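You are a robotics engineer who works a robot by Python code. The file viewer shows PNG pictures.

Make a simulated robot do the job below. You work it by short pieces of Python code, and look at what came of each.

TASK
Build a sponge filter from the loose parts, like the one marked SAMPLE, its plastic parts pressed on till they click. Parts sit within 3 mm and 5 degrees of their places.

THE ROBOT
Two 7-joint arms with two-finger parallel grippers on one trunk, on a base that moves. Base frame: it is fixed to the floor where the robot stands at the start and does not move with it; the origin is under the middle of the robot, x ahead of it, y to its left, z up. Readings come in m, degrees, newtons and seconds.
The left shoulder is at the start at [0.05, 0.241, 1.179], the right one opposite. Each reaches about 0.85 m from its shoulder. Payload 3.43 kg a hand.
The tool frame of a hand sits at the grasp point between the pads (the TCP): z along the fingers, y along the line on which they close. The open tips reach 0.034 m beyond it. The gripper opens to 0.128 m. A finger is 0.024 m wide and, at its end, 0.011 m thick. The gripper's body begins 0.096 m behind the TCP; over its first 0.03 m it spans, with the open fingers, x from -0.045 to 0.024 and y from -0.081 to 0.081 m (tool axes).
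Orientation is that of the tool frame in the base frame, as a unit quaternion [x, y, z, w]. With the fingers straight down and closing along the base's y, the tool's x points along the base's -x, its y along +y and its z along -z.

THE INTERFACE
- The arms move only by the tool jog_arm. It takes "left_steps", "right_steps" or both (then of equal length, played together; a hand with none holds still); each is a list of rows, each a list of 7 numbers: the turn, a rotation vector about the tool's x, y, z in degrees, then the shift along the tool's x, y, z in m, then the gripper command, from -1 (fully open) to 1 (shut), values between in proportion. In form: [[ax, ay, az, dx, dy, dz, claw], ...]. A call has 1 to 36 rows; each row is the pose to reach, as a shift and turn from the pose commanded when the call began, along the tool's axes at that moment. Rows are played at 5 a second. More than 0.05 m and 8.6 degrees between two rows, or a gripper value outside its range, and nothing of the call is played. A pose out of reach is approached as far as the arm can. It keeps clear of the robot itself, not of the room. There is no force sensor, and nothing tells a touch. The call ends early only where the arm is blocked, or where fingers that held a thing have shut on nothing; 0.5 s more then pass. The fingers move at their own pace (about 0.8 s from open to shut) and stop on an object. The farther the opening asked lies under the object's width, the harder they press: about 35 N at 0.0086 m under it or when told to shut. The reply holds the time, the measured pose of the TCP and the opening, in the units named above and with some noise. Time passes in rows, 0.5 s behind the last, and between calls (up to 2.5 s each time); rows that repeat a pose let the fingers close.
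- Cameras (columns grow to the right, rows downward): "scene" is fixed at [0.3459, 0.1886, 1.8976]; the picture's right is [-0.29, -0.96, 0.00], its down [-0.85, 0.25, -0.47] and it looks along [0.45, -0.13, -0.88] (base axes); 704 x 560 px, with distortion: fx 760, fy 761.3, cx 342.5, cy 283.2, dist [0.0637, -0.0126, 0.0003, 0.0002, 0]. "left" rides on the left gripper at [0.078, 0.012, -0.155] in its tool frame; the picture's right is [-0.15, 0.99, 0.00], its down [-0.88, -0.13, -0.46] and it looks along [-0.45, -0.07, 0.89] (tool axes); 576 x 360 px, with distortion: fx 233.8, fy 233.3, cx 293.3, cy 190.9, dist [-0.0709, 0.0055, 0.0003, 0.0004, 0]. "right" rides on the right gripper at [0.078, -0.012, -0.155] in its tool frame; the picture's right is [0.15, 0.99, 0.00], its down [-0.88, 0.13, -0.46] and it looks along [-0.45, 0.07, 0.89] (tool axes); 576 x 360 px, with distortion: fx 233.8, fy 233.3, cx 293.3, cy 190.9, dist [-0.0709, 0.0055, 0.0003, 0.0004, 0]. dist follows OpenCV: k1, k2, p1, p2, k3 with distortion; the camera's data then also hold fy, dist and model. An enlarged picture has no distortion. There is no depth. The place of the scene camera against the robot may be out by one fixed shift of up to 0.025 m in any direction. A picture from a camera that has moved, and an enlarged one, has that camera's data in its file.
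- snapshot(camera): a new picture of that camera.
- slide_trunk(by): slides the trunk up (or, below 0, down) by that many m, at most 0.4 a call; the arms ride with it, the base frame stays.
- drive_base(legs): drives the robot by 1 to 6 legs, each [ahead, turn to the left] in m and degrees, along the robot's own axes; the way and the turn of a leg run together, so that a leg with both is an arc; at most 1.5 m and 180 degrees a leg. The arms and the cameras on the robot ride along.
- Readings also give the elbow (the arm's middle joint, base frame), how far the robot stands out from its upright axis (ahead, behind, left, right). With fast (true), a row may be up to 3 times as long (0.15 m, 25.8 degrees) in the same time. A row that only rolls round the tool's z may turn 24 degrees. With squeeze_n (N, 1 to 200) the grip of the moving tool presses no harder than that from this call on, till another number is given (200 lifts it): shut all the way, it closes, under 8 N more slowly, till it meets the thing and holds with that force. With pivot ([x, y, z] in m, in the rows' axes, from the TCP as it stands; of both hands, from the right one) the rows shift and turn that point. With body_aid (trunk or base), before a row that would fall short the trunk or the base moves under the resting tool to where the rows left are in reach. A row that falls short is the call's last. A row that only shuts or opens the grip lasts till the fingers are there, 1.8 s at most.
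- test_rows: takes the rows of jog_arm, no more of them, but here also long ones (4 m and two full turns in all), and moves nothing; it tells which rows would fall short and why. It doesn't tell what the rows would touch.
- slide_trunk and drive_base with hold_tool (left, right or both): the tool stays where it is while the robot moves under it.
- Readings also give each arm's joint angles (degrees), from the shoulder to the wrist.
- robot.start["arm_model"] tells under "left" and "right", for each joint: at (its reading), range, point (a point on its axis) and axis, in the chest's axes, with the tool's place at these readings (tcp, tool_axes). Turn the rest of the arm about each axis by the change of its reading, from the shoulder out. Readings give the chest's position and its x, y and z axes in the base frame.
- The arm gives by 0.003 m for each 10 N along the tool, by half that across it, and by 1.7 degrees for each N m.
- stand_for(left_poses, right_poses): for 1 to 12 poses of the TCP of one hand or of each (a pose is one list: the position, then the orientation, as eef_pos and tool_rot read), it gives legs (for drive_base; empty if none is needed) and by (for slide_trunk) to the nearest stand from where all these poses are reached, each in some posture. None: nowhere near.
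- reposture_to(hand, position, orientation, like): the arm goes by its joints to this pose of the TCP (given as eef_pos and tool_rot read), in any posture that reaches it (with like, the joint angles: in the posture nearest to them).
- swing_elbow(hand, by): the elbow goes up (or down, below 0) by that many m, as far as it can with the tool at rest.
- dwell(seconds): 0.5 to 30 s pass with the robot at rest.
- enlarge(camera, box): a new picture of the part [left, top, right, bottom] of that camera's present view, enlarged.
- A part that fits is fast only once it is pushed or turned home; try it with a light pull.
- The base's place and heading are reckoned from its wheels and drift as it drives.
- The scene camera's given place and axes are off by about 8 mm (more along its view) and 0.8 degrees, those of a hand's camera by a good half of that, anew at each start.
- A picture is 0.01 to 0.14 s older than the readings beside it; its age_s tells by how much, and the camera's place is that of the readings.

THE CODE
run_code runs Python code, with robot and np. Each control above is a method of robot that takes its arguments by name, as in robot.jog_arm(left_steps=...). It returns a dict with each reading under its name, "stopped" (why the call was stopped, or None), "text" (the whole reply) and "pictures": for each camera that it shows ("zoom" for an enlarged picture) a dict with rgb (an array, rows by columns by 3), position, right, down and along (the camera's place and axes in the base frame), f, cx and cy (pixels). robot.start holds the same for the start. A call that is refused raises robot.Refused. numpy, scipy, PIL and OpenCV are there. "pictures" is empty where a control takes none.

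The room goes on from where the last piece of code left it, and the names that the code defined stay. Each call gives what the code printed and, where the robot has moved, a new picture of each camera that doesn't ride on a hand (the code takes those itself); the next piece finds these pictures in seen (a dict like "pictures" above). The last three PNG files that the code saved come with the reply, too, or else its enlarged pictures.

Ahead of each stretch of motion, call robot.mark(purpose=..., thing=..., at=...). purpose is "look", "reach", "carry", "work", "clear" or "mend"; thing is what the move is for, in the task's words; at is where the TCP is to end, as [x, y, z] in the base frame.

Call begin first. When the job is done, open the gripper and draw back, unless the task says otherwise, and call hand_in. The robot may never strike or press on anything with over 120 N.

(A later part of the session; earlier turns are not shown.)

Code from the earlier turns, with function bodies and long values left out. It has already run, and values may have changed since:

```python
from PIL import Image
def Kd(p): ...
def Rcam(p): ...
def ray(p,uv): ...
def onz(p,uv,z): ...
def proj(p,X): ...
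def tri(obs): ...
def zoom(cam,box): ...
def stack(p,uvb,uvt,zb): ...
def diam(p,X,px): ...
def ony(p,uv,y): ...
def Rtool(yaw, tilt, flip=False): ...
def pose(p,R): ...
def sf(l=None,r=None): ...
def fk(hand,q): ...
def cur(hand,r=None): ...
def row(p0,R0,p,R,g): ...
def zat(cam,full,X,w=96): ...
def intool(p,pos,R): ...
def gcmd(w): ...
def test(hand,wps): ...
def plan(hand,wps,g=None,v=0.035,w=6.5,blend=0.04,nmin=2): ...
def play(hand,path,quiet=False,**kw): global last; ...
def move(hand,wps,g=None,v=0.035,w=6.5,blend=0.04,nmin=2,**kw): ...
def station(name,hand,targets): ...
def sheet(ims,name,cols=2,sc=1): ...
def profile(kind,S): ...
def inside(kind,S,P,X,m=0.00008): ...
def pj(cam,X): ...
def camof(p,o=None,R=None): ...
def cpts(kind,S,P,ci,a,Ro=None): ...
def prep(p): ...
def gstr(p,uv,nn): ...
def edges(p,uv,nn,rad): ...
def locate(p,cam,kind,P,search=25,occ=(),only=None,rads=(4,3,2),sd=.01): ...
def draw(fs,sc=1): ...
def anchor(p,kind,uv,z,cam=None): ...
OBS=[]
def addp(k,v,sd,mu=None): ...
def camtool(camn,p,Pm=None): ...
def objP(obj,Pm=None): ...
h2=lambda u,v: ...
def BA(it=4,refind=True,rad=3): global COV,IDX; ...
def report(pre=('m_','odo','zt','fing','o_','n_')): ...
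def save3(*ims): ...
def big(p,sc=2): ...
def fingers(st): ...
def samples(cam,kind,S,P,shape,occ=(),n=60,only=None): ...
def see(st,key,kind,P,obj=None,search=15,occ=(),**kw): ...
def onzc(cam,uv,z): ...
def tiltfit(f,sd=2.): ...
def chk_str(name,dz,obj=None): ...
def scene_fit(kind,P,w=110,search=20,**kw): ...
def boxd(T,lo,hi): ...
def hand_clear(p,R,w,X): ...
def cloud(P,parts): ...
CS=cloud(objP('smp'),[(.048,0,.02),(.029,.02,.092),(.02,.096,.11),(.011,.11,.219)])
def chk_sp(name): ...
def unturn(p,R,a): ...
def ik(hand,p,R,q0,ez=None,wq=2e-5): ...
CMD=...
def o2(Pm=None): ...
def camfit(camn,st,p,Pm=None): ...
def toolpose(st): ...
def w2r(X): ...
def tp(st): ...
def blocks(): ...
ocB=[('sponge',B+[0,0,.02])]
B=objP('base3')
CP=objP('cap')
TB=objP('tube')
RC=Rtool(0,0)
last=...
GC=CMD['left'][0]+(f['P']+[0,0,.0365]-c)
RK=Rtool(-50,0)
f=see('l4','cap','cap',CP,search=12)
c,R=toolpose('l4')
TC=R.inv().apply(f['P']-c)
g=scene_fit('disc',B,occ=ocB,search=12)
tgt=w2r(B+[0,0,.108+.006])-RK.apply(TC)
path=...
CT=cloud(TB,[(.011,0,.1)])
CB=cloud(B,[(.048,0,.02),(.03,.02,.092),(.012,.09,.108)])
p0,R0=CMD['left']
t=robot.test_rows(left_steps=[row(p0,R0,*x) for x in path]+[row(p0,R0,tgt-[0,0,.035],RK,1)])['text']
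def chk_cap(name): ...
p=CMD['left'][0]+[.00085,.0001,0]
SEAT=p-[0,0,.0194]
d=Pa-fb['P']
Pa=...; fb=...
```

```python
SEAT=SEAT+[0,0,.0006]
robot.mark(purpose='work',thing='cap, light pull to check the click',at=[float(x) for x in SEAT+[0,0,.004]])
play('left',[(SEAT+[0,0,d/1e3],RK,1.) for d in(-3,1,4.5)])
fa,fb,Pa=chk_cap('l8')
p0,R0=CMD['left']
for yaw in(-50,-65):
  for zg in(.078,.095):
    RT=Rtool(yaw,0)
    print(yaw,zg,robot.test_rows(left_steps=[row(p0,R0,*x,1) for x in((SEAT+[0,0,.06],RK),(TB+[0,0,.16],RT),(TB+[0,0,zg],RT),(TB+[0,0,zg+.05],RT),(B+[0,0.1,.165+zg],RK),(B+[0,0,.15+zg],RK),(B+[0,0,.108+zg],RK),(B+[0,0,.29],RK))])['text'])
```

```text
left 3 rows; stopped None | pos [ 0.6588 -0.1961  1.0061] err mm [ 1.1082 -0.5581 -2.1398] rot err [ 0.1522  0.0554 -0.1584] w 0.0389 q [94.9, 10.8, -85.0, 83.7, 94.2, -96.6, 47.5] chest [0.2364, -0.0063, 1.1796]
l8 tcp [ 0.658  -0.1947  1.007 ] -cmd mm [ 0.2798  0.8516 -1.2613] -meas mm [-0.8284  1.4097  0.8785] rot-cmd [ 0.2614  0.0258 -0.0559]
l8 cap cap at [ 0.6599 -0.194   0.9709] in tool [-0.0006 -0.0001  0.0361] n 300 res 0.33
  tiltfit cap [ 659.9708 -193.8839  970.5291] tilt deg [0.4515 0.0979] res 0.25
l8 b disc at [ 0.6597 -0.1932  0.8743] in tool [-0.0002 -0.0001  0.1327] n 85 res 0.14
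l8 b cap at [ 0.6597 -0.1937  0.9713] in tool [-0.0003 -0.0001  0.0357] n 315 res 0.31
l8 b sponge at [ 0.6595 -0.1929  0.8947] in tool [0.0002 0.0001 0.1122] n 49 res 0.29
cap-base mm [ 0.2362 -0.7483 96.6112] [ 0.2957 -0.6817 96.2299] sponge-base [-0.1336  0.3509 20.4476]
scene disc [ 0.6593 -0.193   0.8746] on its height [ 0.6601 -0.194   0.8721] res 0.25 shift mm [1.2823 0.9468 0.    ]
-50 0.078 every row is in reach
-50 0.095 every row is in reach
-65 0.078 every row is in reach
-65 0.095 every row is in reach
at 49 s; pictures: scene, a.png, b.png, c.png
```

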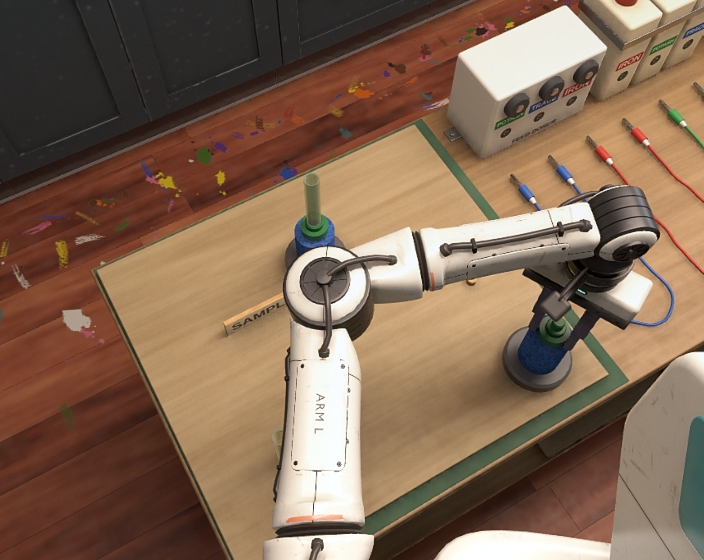

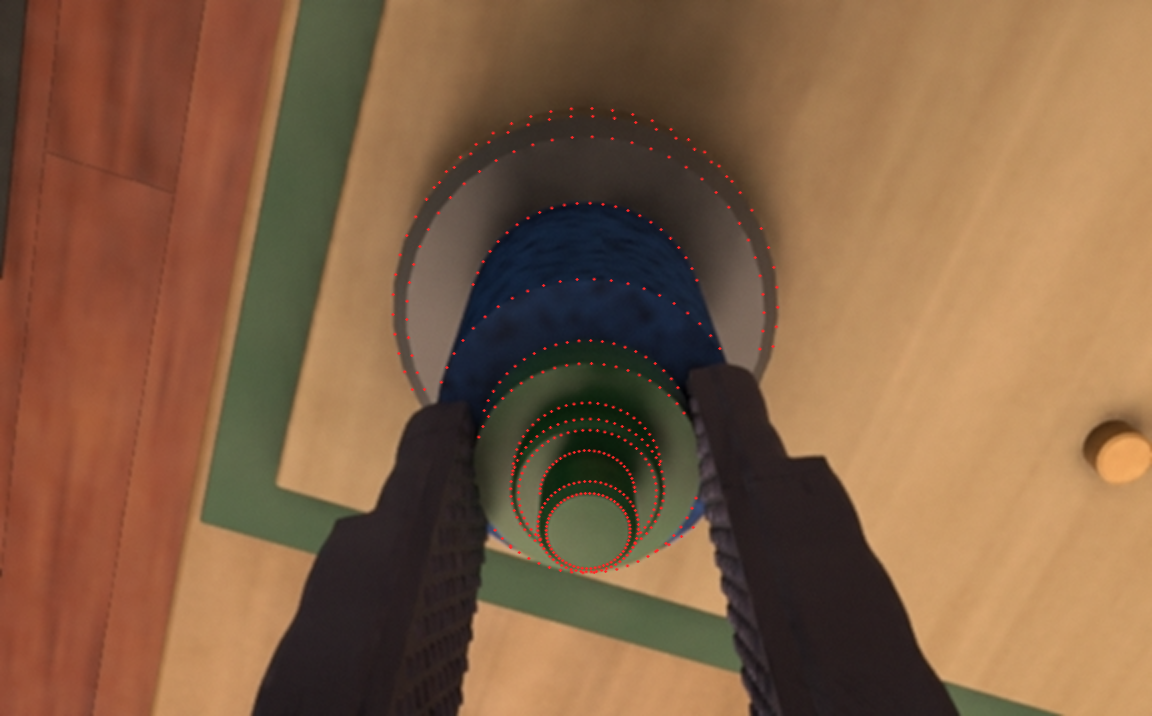

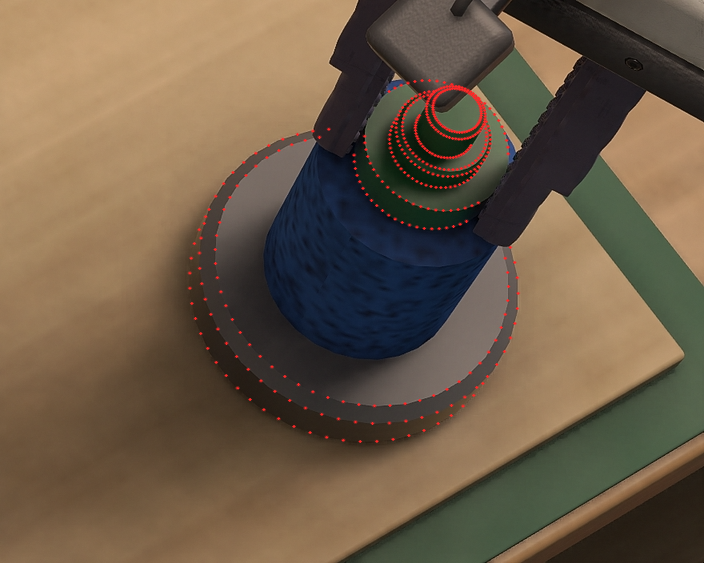

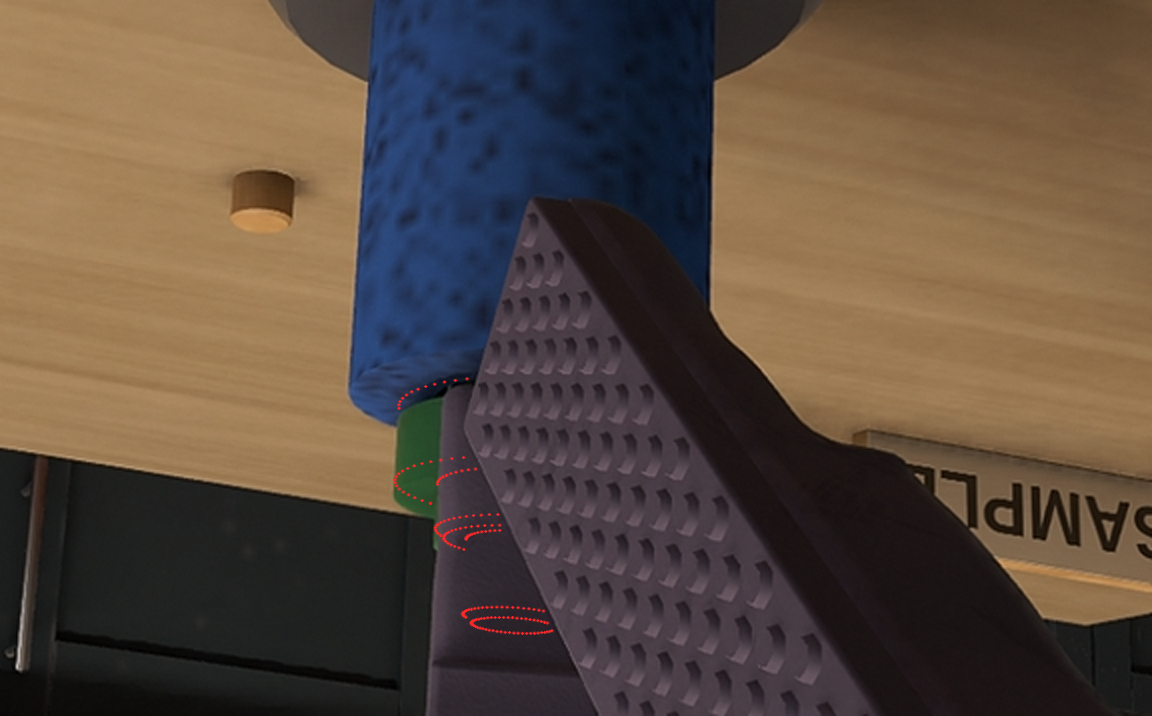

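```python
robot.mark(purpose='clear',thing='cap on the strainer',at=[float(x) for x in SEAT])
play('left',[(SEAT+[0,0,.001],RK,1.),(SEAT,RK,1.),(SEAT,RK,gcmd(.062))])
pre=w2r(TB+[0,0,.155])
path=plan('left',[(SEAT+[0,.003,.075],RK),(pre+[0,-.03,.03],RK),(pre,RK)],v=.042,blend=.04,g=gcmd(.056))
CB=cloud(B,[(.048,0,.02),(.03,.02,.092),(.02,.096,.109),(.013,.109,.118),(.008,.118,.132)])
print([float(np.round(hand_clear(p,R,.06,CB)[0],3)) for p,R,_ in path[:5]],[float(np.round(hand_clear(p,R,.056,CT)[0],3)) for p,R,_ in path[-5:]])
p0,R0=CMD['left'];t=robot.test_rows(left_steps=[row(p0,R0,*x) for x in path]+[row(p0,R0,pre-[0,0,.075],RK,1)])['text'];print(t)
if t.startswith('every') and last['left_width']>.055:
    robot.mark(purpose='reach',thing='lift tube (clear)',at=[float(x) for x in pre])
    play('left',path)
    s=station('l9','left',dict(t=(TB+[0,0,.06],130)));tp('l9')
    f=see('l9','t','tube',TB,search=15)
    g=scene_fit('disc',B,occ=ocB,search=15,w=150);B=g['Q'];ocB=[('sponge',B+[0,0,.02])]
    ga=locate(g['p'],g['cam'],'cap',B+[0,0,.096],search=0,sd=.002);print(ga['P']-B)
    save3(big(s['full']),draw([f],2),draw([g,ga]))
```

```text
left 3 rows; stopped None | pos [ 0.6573 -0.1963  1.0034] err mm [-0.3918 -0.7581 -0.3398] rot err [ 0.1038 -0.0484 -0.1584] w 0.0619 q [94.6, 10.9, -85.2, 83.8, 93.8, -96.2, 47.5] chest [0.2362, -0.0062, 1.1798]
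[0.011, 0.025, 0.037, 0.048, 0.073] [0.09, 0.064, 0.045, 0.032, 0.026]
every row is in reach
left 13 rows; stopped None | pos [0.6214 0.1856 1.0265] err mm [-0.4029  0.3331 -0.636 ] rot err [ 0.0555 -0.1524 -0.207 ] w 0.0558 q [97.4, 88.2, -76.7, 138.5, 105.8, -103.4, 26.2] chest [0.2363, -0.0063, 1.1799]
l9 tcp [0.6226 0.1842 1.0274] -cmd mm [ 0.8132 -1.0193  0.2425] -meas mm [ 1.2161 -1.3524  0.8785] rot-cmd [ 0.0591 -0.2051 -0.212 ]
l9 t tube at [0.6239 0.1848 0.872 ] in tool [-0.0004 -0.0004  0.1554] n 87 res 0.16
scene disc [ 0.6597 -0.1936  0.8724] on its height [ 0.6598 -0.1937  0.8721] res 0.24 shift mm [0.9361 1.2517 0.    ]
[-0.0001  0.0001  0.0966]
at 53 s; pictures: scene, a.png, b.png, c.png
```

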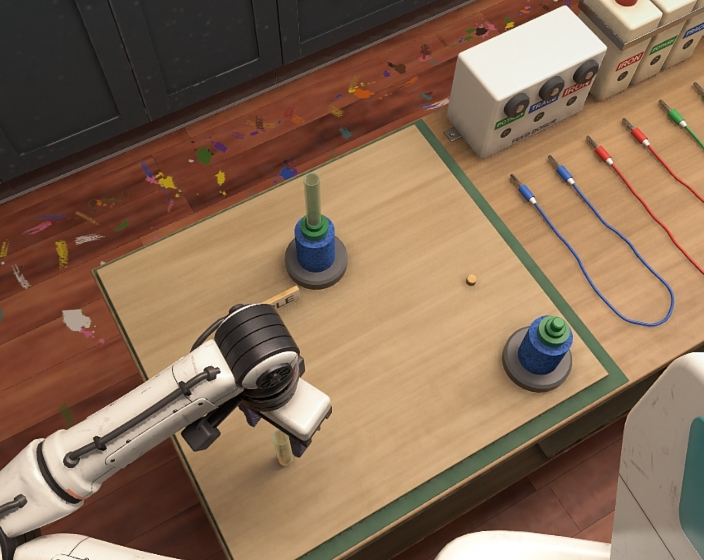

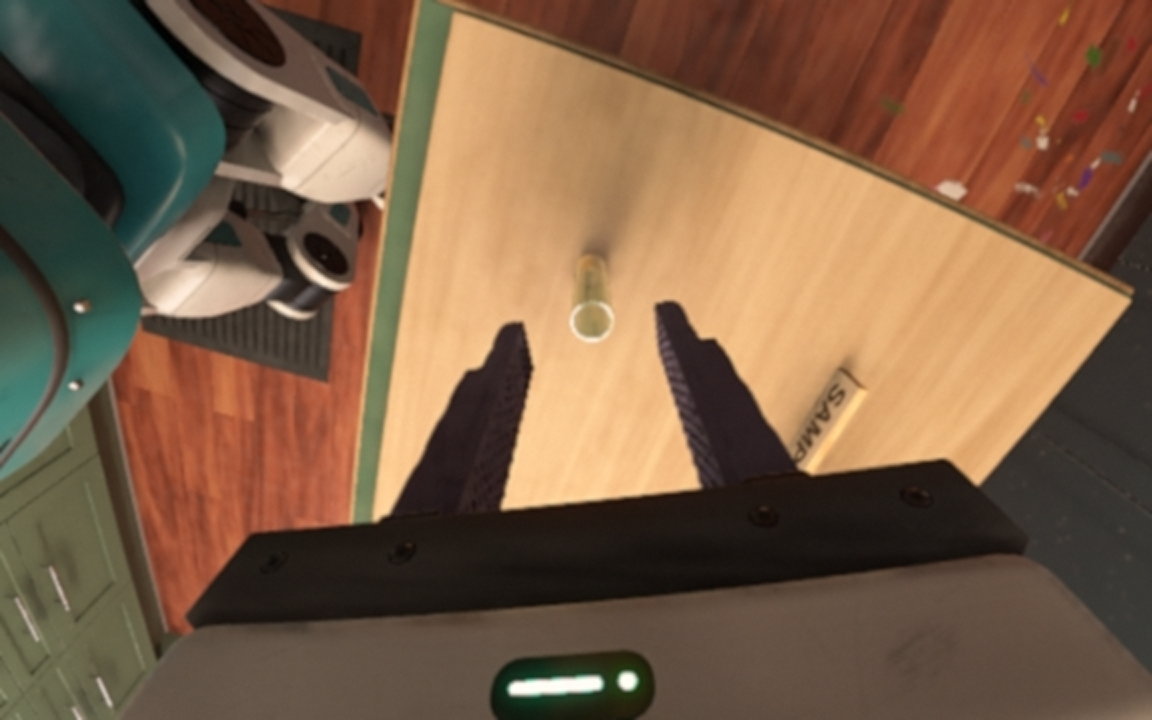

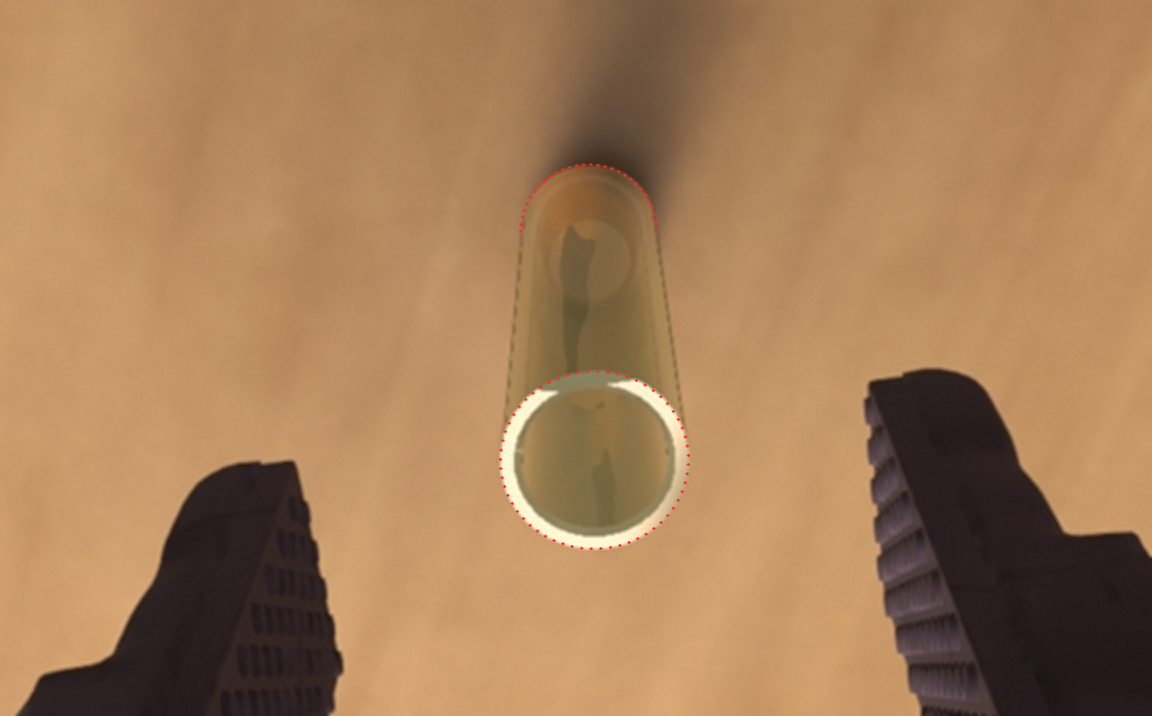

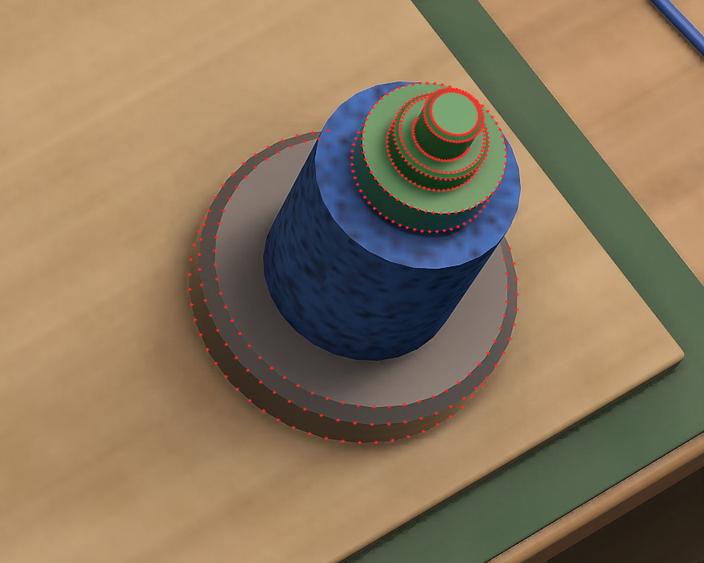

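```python
c,R=toolpose('l9');GT=CMD['left'][0]+(f['P']+[0,0,.077]-c)*[.7,.7,1]
robot.mark(purpose='reach',thing='lift tube (clear)',at=[float(x) for x in GT])
move('left',[(GT,RK)],v=.03,g=gcmd(.044))
s=station('l10','left',dict(t=(TB+[0,0,.06],200)));tp('l10');f=see('l10','t','tube',TB,search=15)
c,R=toolpose('l10');TT=R.inv().apply(f['P']-c);save3(draw([f],2))
def chk_tube(name):
    s=station(name,'left',{});c,R=toolpose(name);P=c+R.apply(TT);tp(name)
    s['z']['b']=zat('left',s['full'],B+[0,0,.05],170);s['z']['t']=zat('left',s['full'],P+[0,0,.055],200)
    fa=see(name,'t','tube',P,search=3);Pa,ta=tiltfit(fa)
    fb=see(name,'b','disc',B,occ=[('tube',fa['P'])]+ocB)
    fc=see(name,'b','cap',fb['P']+[0,0,.096],occ=[('tube',fa['P'])],search=0,sd=.001)
    print('tube-base mm',(fa['P']-fb['P'])*1e3,(Pa-fb['P'])*1e3,'by grip',(P-fb['P'])*1e3,'cap-base',(fc['P']-fb['P'])*1e3)
    g=scene_fit('disc',B,occ=ocB,search=15,w=150)
    zs=zoom('scene',[510,275,620,363]);cs=camfit('scene','s0',zs)
    ga=dict(p=zs,cam=cs,kind='tube',P=g['P']+Pa-fb['P'],occ=(),only=None);gc=dict(ga,kind='cap',P=g['P']+[0,0,.096],only=[0,1])
    save3(draw([fa],2),draw([fb,fc],2),draw([ga,gc],2));return fa,fb,Pa
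if np.hypot(*TT[:2])<.002:
    p=GT+RK.apply([0,TT[1],0])
    play('left',[(p,RK,1.)])
    s=station('l11','left',dict(t=(TB+[0,0,.06],200)));f=see('l11','t','tube',TB,search=15);tiltfit(f)
    c,R=toolpose('l11');TT=R.inv().apply(f['P']-c)
    tgt=w2r(B+[0,0,.132+.006])-RK.apply(TT)
    path=[(p+[0,0,d/1e3],RK,1.) for d in(6,17,34)]
    keep=CMD['left'];CMD['left']=(p+[0,0,.034],RK)
    path+=plan('left',[(p+[.003,-.02,.10],RK),(p+[.015,-.14,.17],RK),(tgt+[0,.02,.026],RK),(tgt,RK)],v=.042,blend=.05);CMD['left']=keep
    print(np.array([x+R.apply(TT)-B for x,R,_ in path])[[0,3,-4,-3,-2,-1]])
    p0,R0=CMD['left'];t=robot.test_rows(left_steps=[row(p0,R0,*x) for x in path]+[row(p0,R0,tgt-[0,0,.035],RK,1)])['text'];print(t)
    if t.startswith('every') and .016<last['left_width']<.023:
        robot.mark(purpose='carry',thing='lift tube, onto the peg of the cap',at=[float(x) for x in tgt])
        play('left',path);fa,fb,Pa=chk_tube('l12')
```

```text
left 5 rows; stopped None | pos [0.6223 0.1848 0.9487] err mm [ 0.1087 -0.1685 -0.0182] rot err [ 0.0555 -0.1524 -0.207 ] w 0.0457 q [86.1, 90.6, -84.8, 141.3, 90.8, -90.8, 24.8] chest [0.2363, -0.0062, 1.1799]
l10 tcp [0.621  0.1855 0.95  ] -cmd mm [-1.1872  0.5734  1.3109] -meas mm [-1.2959  0.7419  1.3291] rot-cmd [ 0.1152 -0.0884 -0.2941]
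l10 t tube at [0.6223 0.1865 0.8726] in tool [-0.0004  0.0002  0.0775] n 87 res 0.14
left 1 rows; stopped None | pos [0.6219 0.1849 0.9479] err mm [-0.4426 -0.1954 -0.8182] rot err [ 0.0555 -0.1524 -0.207 ] w 0.0199 q [86.1, 90.9, -84.8, 141.3, 90.8, -90.8, 24.5] chest [0.2362, -0.0062, 1.1799]
l11 t tube at [0.6234 0.1864 0.872 ] in tool [-0.0007 -0.0003  0.0774] n 67 res 0.12
  tiltfit tube [623.4988 186.441  871.9753] tilt deg [ 0.0591 -0.0479] res 0.12
[[-0.0371  0.378   0.0052]
 [-0.0364  0.3732  0.049 ]
 [-0.0065  0.0708  0.1652]
 [-0.0034  0.0331  0.1587]
 [-0.0017  0.0068  0.1482]
 [-0.0017 -0.0011  0.138 ]]
every row is in reach
left 16 rows; stopped None | pos [ 0.6576 -0.1944  1.0869] err mm [-0.2041 -0.381  -0.6592] rot err [ 0.      0.     -0.3107] w 0.0199 q [107.0, 9.8, -86.7, 78.8, 105.4, -99.1, 44.9] chest [0.2363, -0.0062, 1.1798]
l12 tcp [ 0.6565 -0.1949  1.0885] -cmd mm [-1.2939 -0.8985  0.8997] -meas mm [-1.0898 -0.5175  1.5589] rot-cmd [-0.0634  0.0212 -0.119 ]
l12 t tube at [ 0.6587 -0.1944  1.0115] in tool [-0.0007  0.0001  0.077 ] n 63 res 0.21
  tiltfit tube [ 658.5093 -194.5231 1011.3917] tilt deg [-0.0485  0.1412] res 0.13
l12 b disc at [ 0.6596 -0.1951  0.8718] in tool [-0.0017  0.0004  0.2167] n 101 res 0.14
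l12 b cap at [ 0.6594 -0.1947  0.9688] in tool [-0.0014  0.0005  0.1196] n 173 res 0.35
tube-base mm [ -0.8634   0.6982 139.7029] [ -1.0468   0.5948 139.6127] by grip [ -1.1064   0.4584 139.2575] cap-base [-0.1255  0.3757 97.0358]
scene disc [ 0.6597 -0.1936  0.8725] on its height [ 0.6598 -0.1937  0.8721] res 0.25 shift mm [-0.0095 -0.0101  0.    ]
at 59 s; pictures: scene, a.png, b.png, c.png
```

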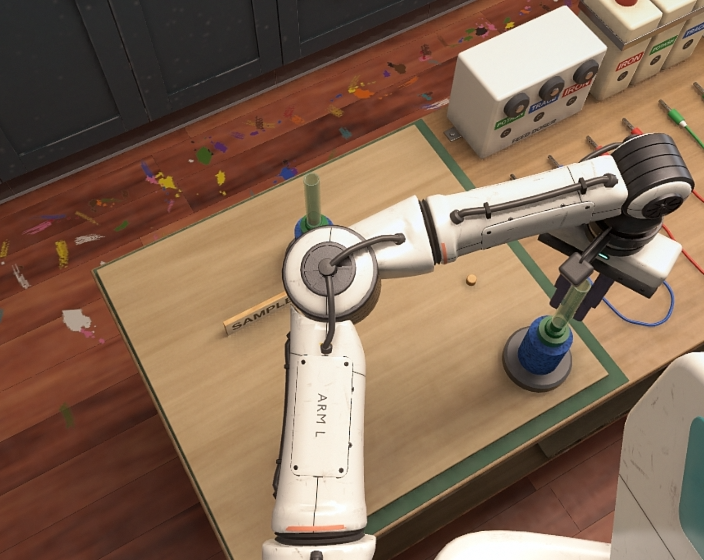

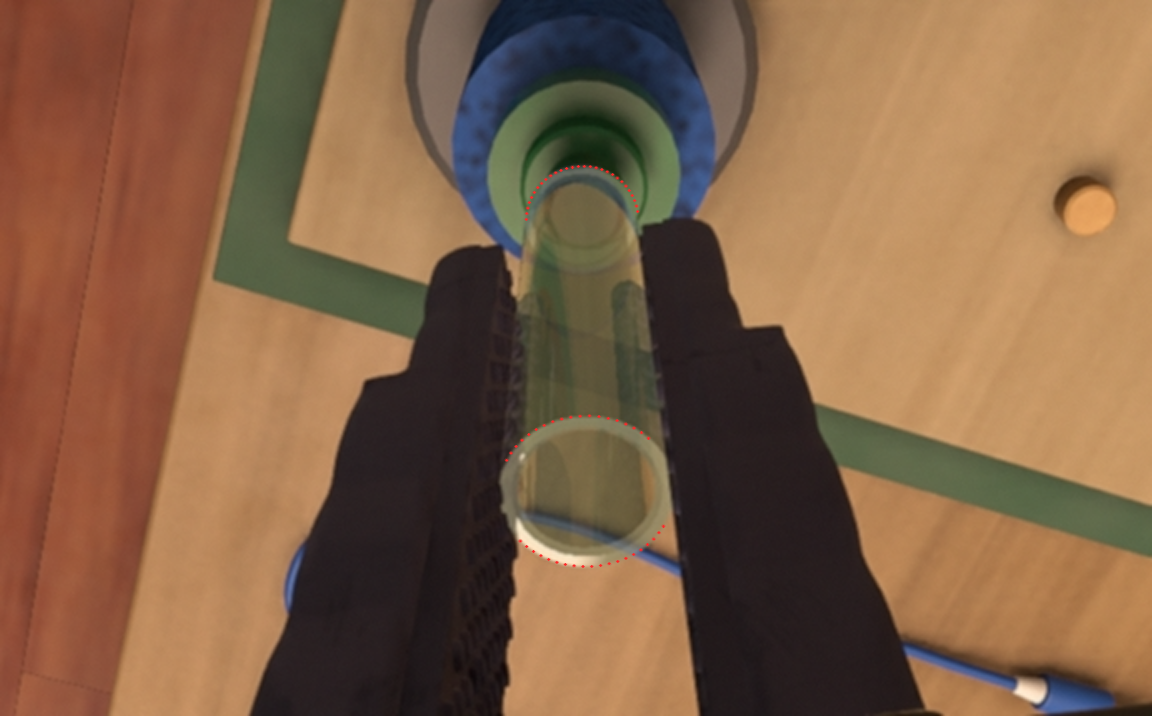

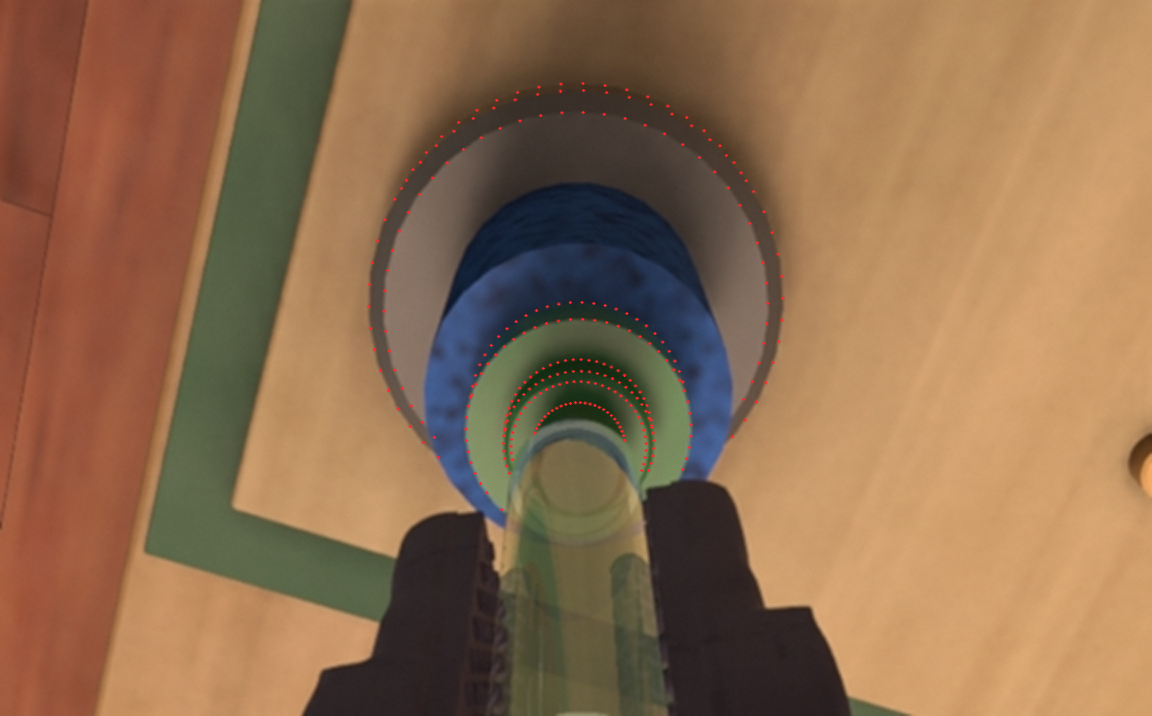

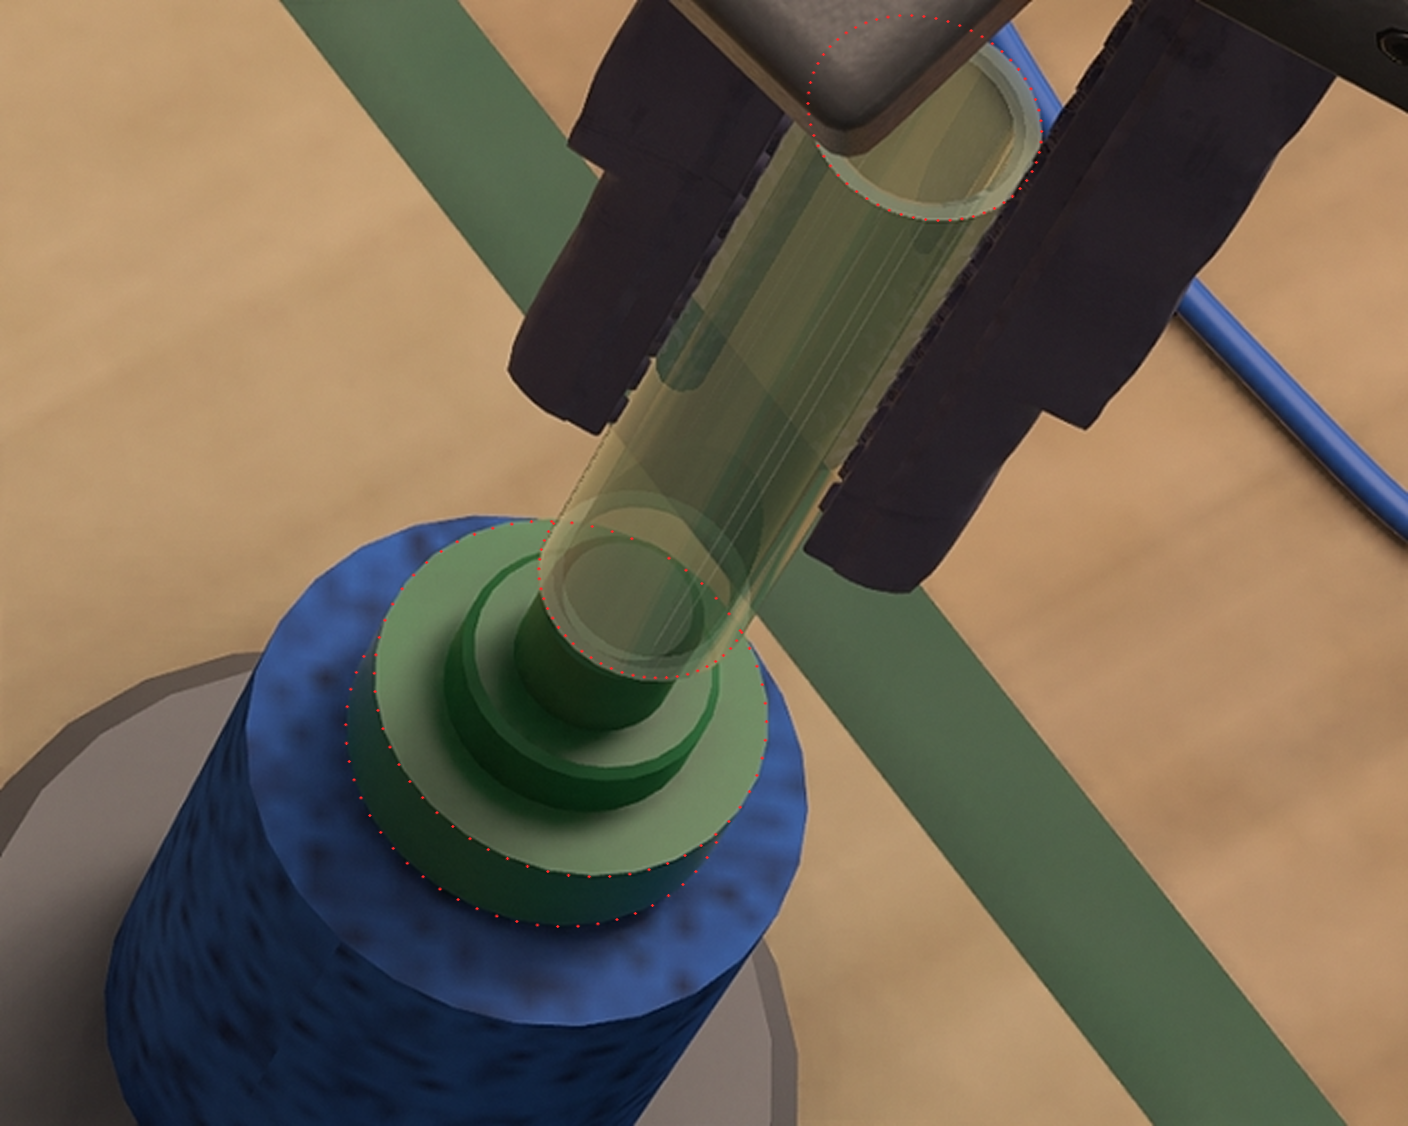

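```python
p=CMD['left'][0]+[.0008,-.0003,0];SEAT=p-[0,0,.0212]
robot.mark(purpose='work',thing='lift tube, pressed on the cap till it clicks',at=[float(x) for x in SEAT])
play('left',[(p-[0,0,d/1e3],RK,1.) for d in(4,7.5,10.5,14)])
fa,fb,Pa=chk_tube('l13')
d=Pa-fb['P']
if d[2]<.1285 and np.hypot(*d[:2])<.0013:
    play('left',[(p-[0,0,d_/1e3],RK,1.) for d_ in(17.5,21,24.5,27.5,29.5)])
    fa,fb,Pa=chk_tube('l14')
```

```text
left 4 rows; stopped None | pos [ 0.658  -0.1954  1.0741] err mm [-0.6041 -1.081   0.5408] rot err [ 0.      0.     -0.0546] w 0.0199 q [105.6, 10.1, -87.3, 79.8, 104.3, -97.9, 45.2] chest [0.2362, -0.0062, 1.1798]
l13 tcp [ 0.6582 -0.1946  1.0741] -cmd mm [-0.4151 -0.2539  0.5319] -meas mm [ 0.189   0.8271 -0.0089] rot-cmd [ 0.0179 -0.0168 -0.2256]
l13 t tube at [ 0.6602 -0.1939  0.9975] in tool [-0.0005 -0.0001  0.0766] n 65 res 0.27
  tiltfit tube [ 660.106  -194.0126  997.1713] tilt deg [0.0337 0.1498] res 0.13
l13 b disc at [ 0.66   -0.1939  0.8714] in tool [-0.0004 -0.0002  0.2027] n 100 res 0.15
l13 b cap at [ 0.6598 -0.1938  0.9683] in tool [-0.0002 -0.0003  0.1058] n 150 res 0.35
tube-base mm [  0.1889  -0.044  126.1577] [  0.1003  -0.1417 125.7904] by grip [  0.1717  -0.3305 125.2869] cap-base [-0.1703  0.1007 96.9087]
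scene disc [ 0.6597 -0.1936  0.8725] on its height [ 0.6598 -0.1937  0.8721] res 0.25 shift mm [-0.0104 -0.0126  0.    ]
left 5 rows; stopped None | pos [ 0.657  -0.1954  1.0667] err mm [-1.6041 -1.081   8.6408] rot err [-0.2491 -0.2631 -0.1584] w 0.0199 q [104.8, 10.4, -87.5, 80.7, 103.4, -97.2, 45.6] chest [0.236, -0.006, 1.1804]
l14 tcp [ 0.6569 -0.1943  1.0679] -cmd mm [-1.7241  0.0221  9.795 ] -meas mm [-0.12    1.1031  1.1543] rot-cmd [-0.2038 -0.2989 -0.1167]
l14 t tube at [ 0.6593 -0.1942  0.99  ] in tool [-0.0007 -0.0002  0.0779] n 67 res 0.3
  tiltfit tube [ 659.3401 -194.0328  990.8108] tilt deg [-0.1388 -0.2114] res 0.12
l14 b disc at [ 0.6596 -0.1942  0.8718] in tool [-0.0003 -0.0002  0.1961] n 100 res 0.16
l14 b cap at [ 0.6594 -0.1941  0.9684] in tool [-0.0006 -0.0001  0.0995] n 143 res 0.3
tube-base mm [ -0.3262   0.0479 118.2313] [ -0.2819   0.2012 119.0359] by grip [ -0.3713   0.0069 118.6619] cap-base [-0.2512  0.127  96.6246]
scene disc [ 0.6597 -0.1936  0.8724] on its height [ 0.6598 -0.1937  0.8721] res 0.25 shift mm [-0.015 -0.009  0.   ]
at 62 s; pictures: scene, a.png, b.png, c.png
```

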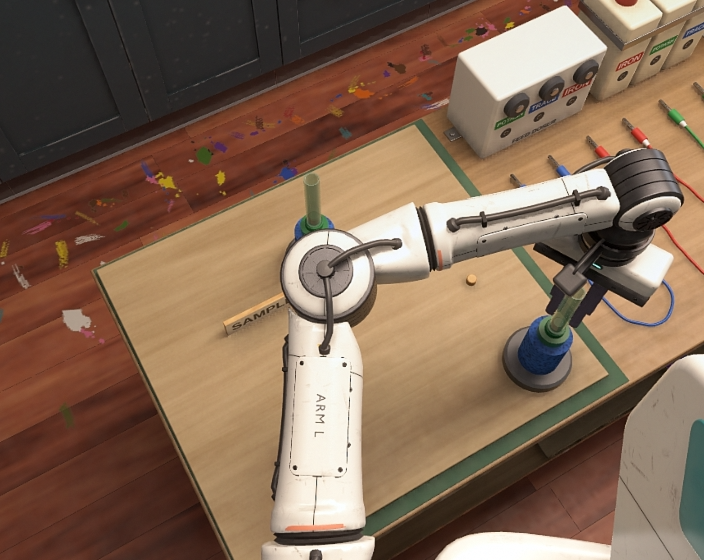

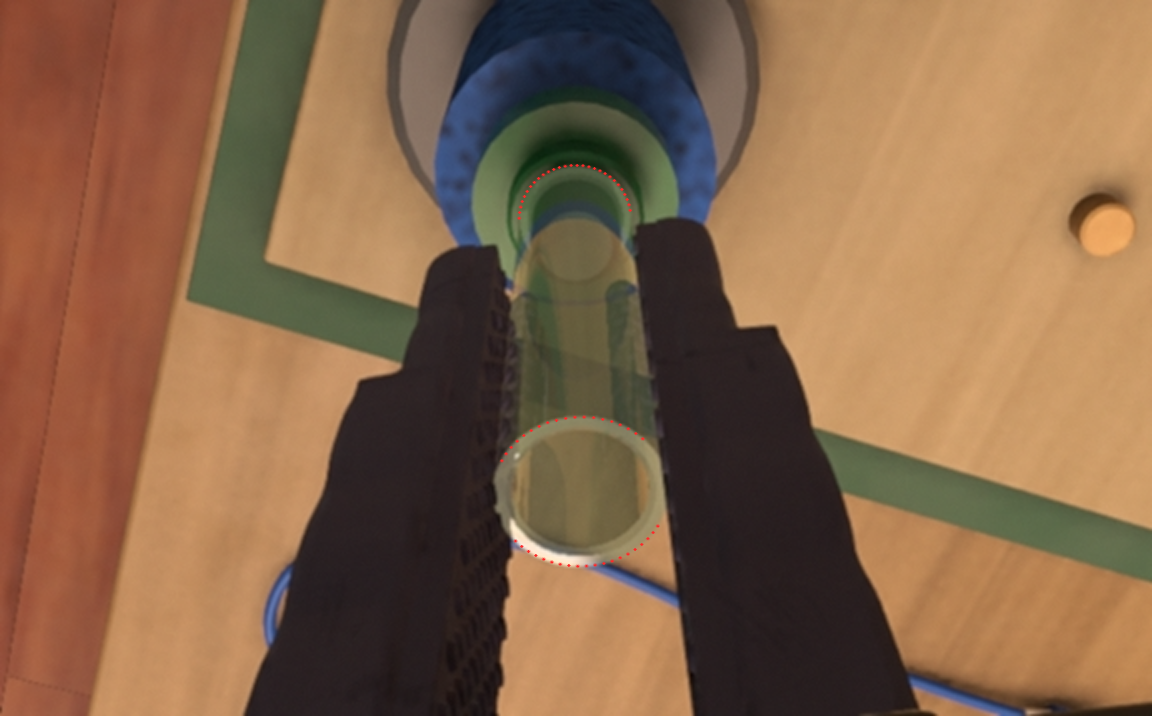

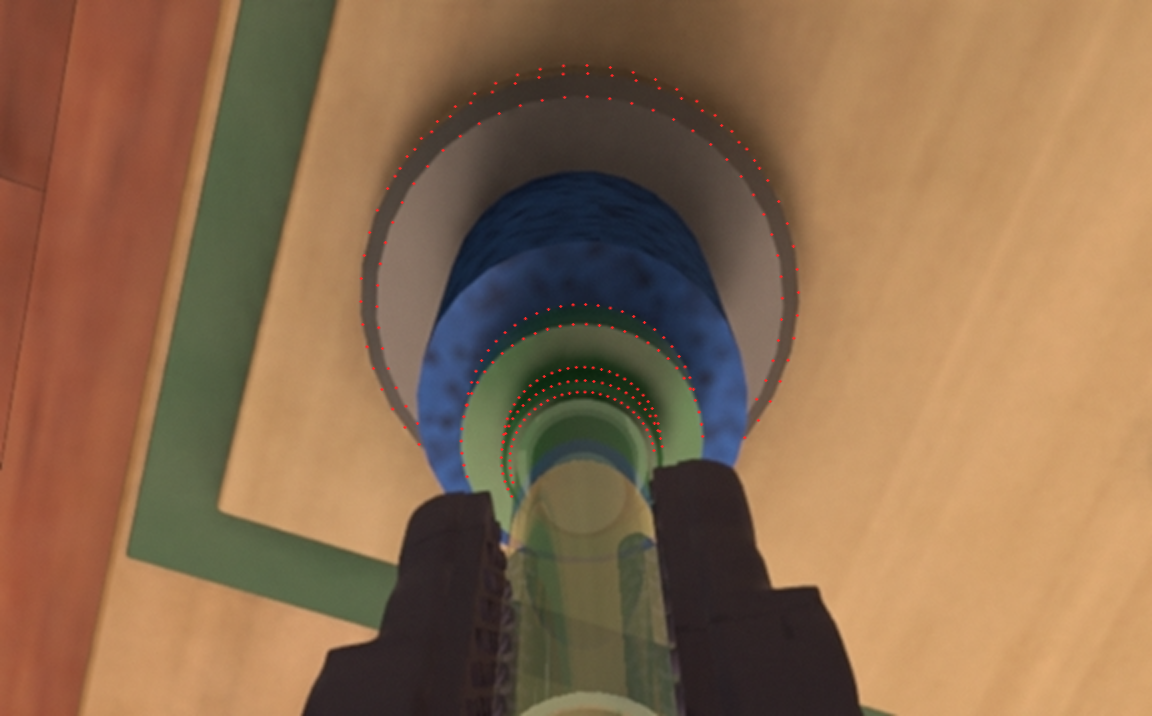

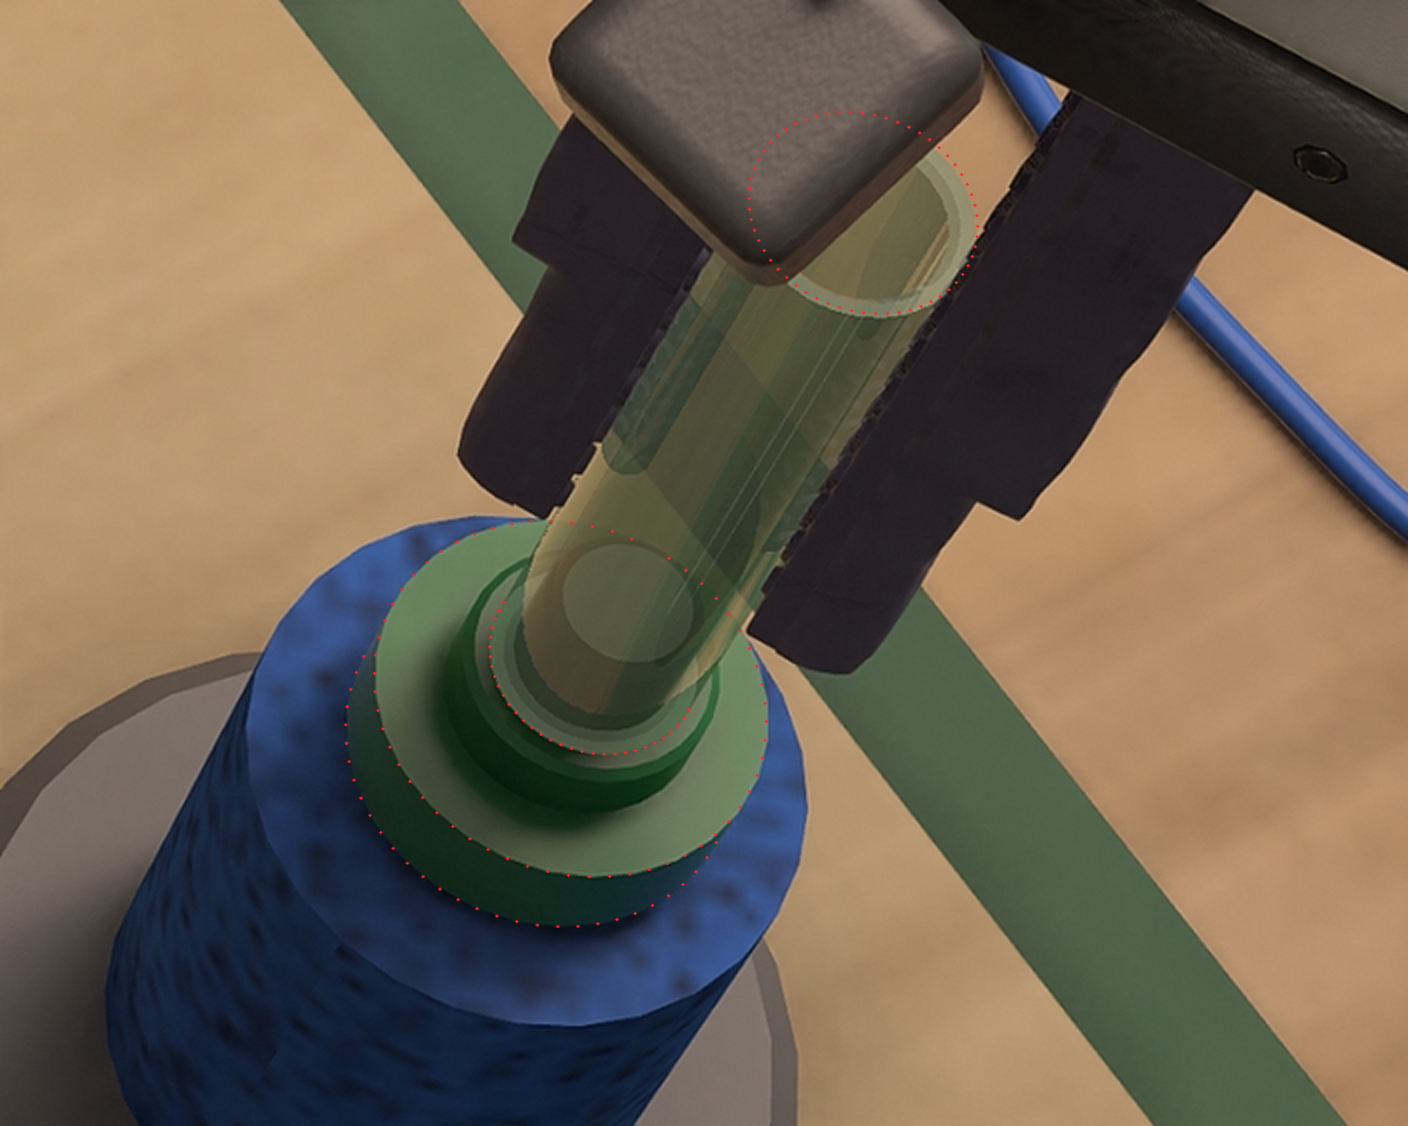

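```python
robot.mark(purpose='work',thing='lift tube, light pull to check the click',at=[float(x) for x in SEAT+[0,0,.005]])
play('left',[(SEAT+[0,0,d/1e3],RK,1.) for d in(-3,1,5)])
fa,fb,Pa=chk_tube('l15')
Image.fromarray(big(zoom('right',[300,105,420,180]))).save('a.png')
```

```text
left 3 rows; stopped None | pos [ 0.6584 -0.195   1.0698] err mm [-0.2041 -0.681  -1.5592] rot err [ 0.      0.     -0.3107] w 0.0198 q [106.1, 10.3, -88.5, 80.1, 105.0, -96.8, 45.1] chest [0.2363, -0.0068, 1.1789]
l15 tcp [ 0.6583 -0.1939  1.0707] -cmd mm [-0.3478  0.4403 -0.6618] -meas mm [-0.1437  1.1213  0.8974] rot-cmd [-0.0647 -0.0305 -0.1996]
l15 t tube at [ 0.6604 -0.1934  0.9938] in tool [-0.0006  0.      0.0769] n 67 res 0.12
  tiltfit tube [ 660.3964 -193.4152  993.6667] tilt deg [-0.0035  0.0247] res 0.12
l15 b disc at [ 0.6603 -0.1937  0.8745] in tool [-0.0007 -0.0002  0.1962] n 99 res 0.19
l15 b cap at [ 0.6604 -0.1935  0.9712] in tool [-0.0007 -0.0001  0.0995] n 141 res 0.36
tube-base mm [  0.0852   0.282  119.2369] [  0.0738   0.2348 119.1206] by grip [ -0.0607   0.0315 118.7292] cap-base [ 0.0352  0.1799 96.7003]
scene disc [ 0.6596 -0.1932  0.875 ] on its height [ 0.6605 -0.1943  0.8721] res 0.26 shift mm [ 0.7482 -0.6477  0.    ]
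at 63 s; pictures: scene, b.png, c.png, a.png
```

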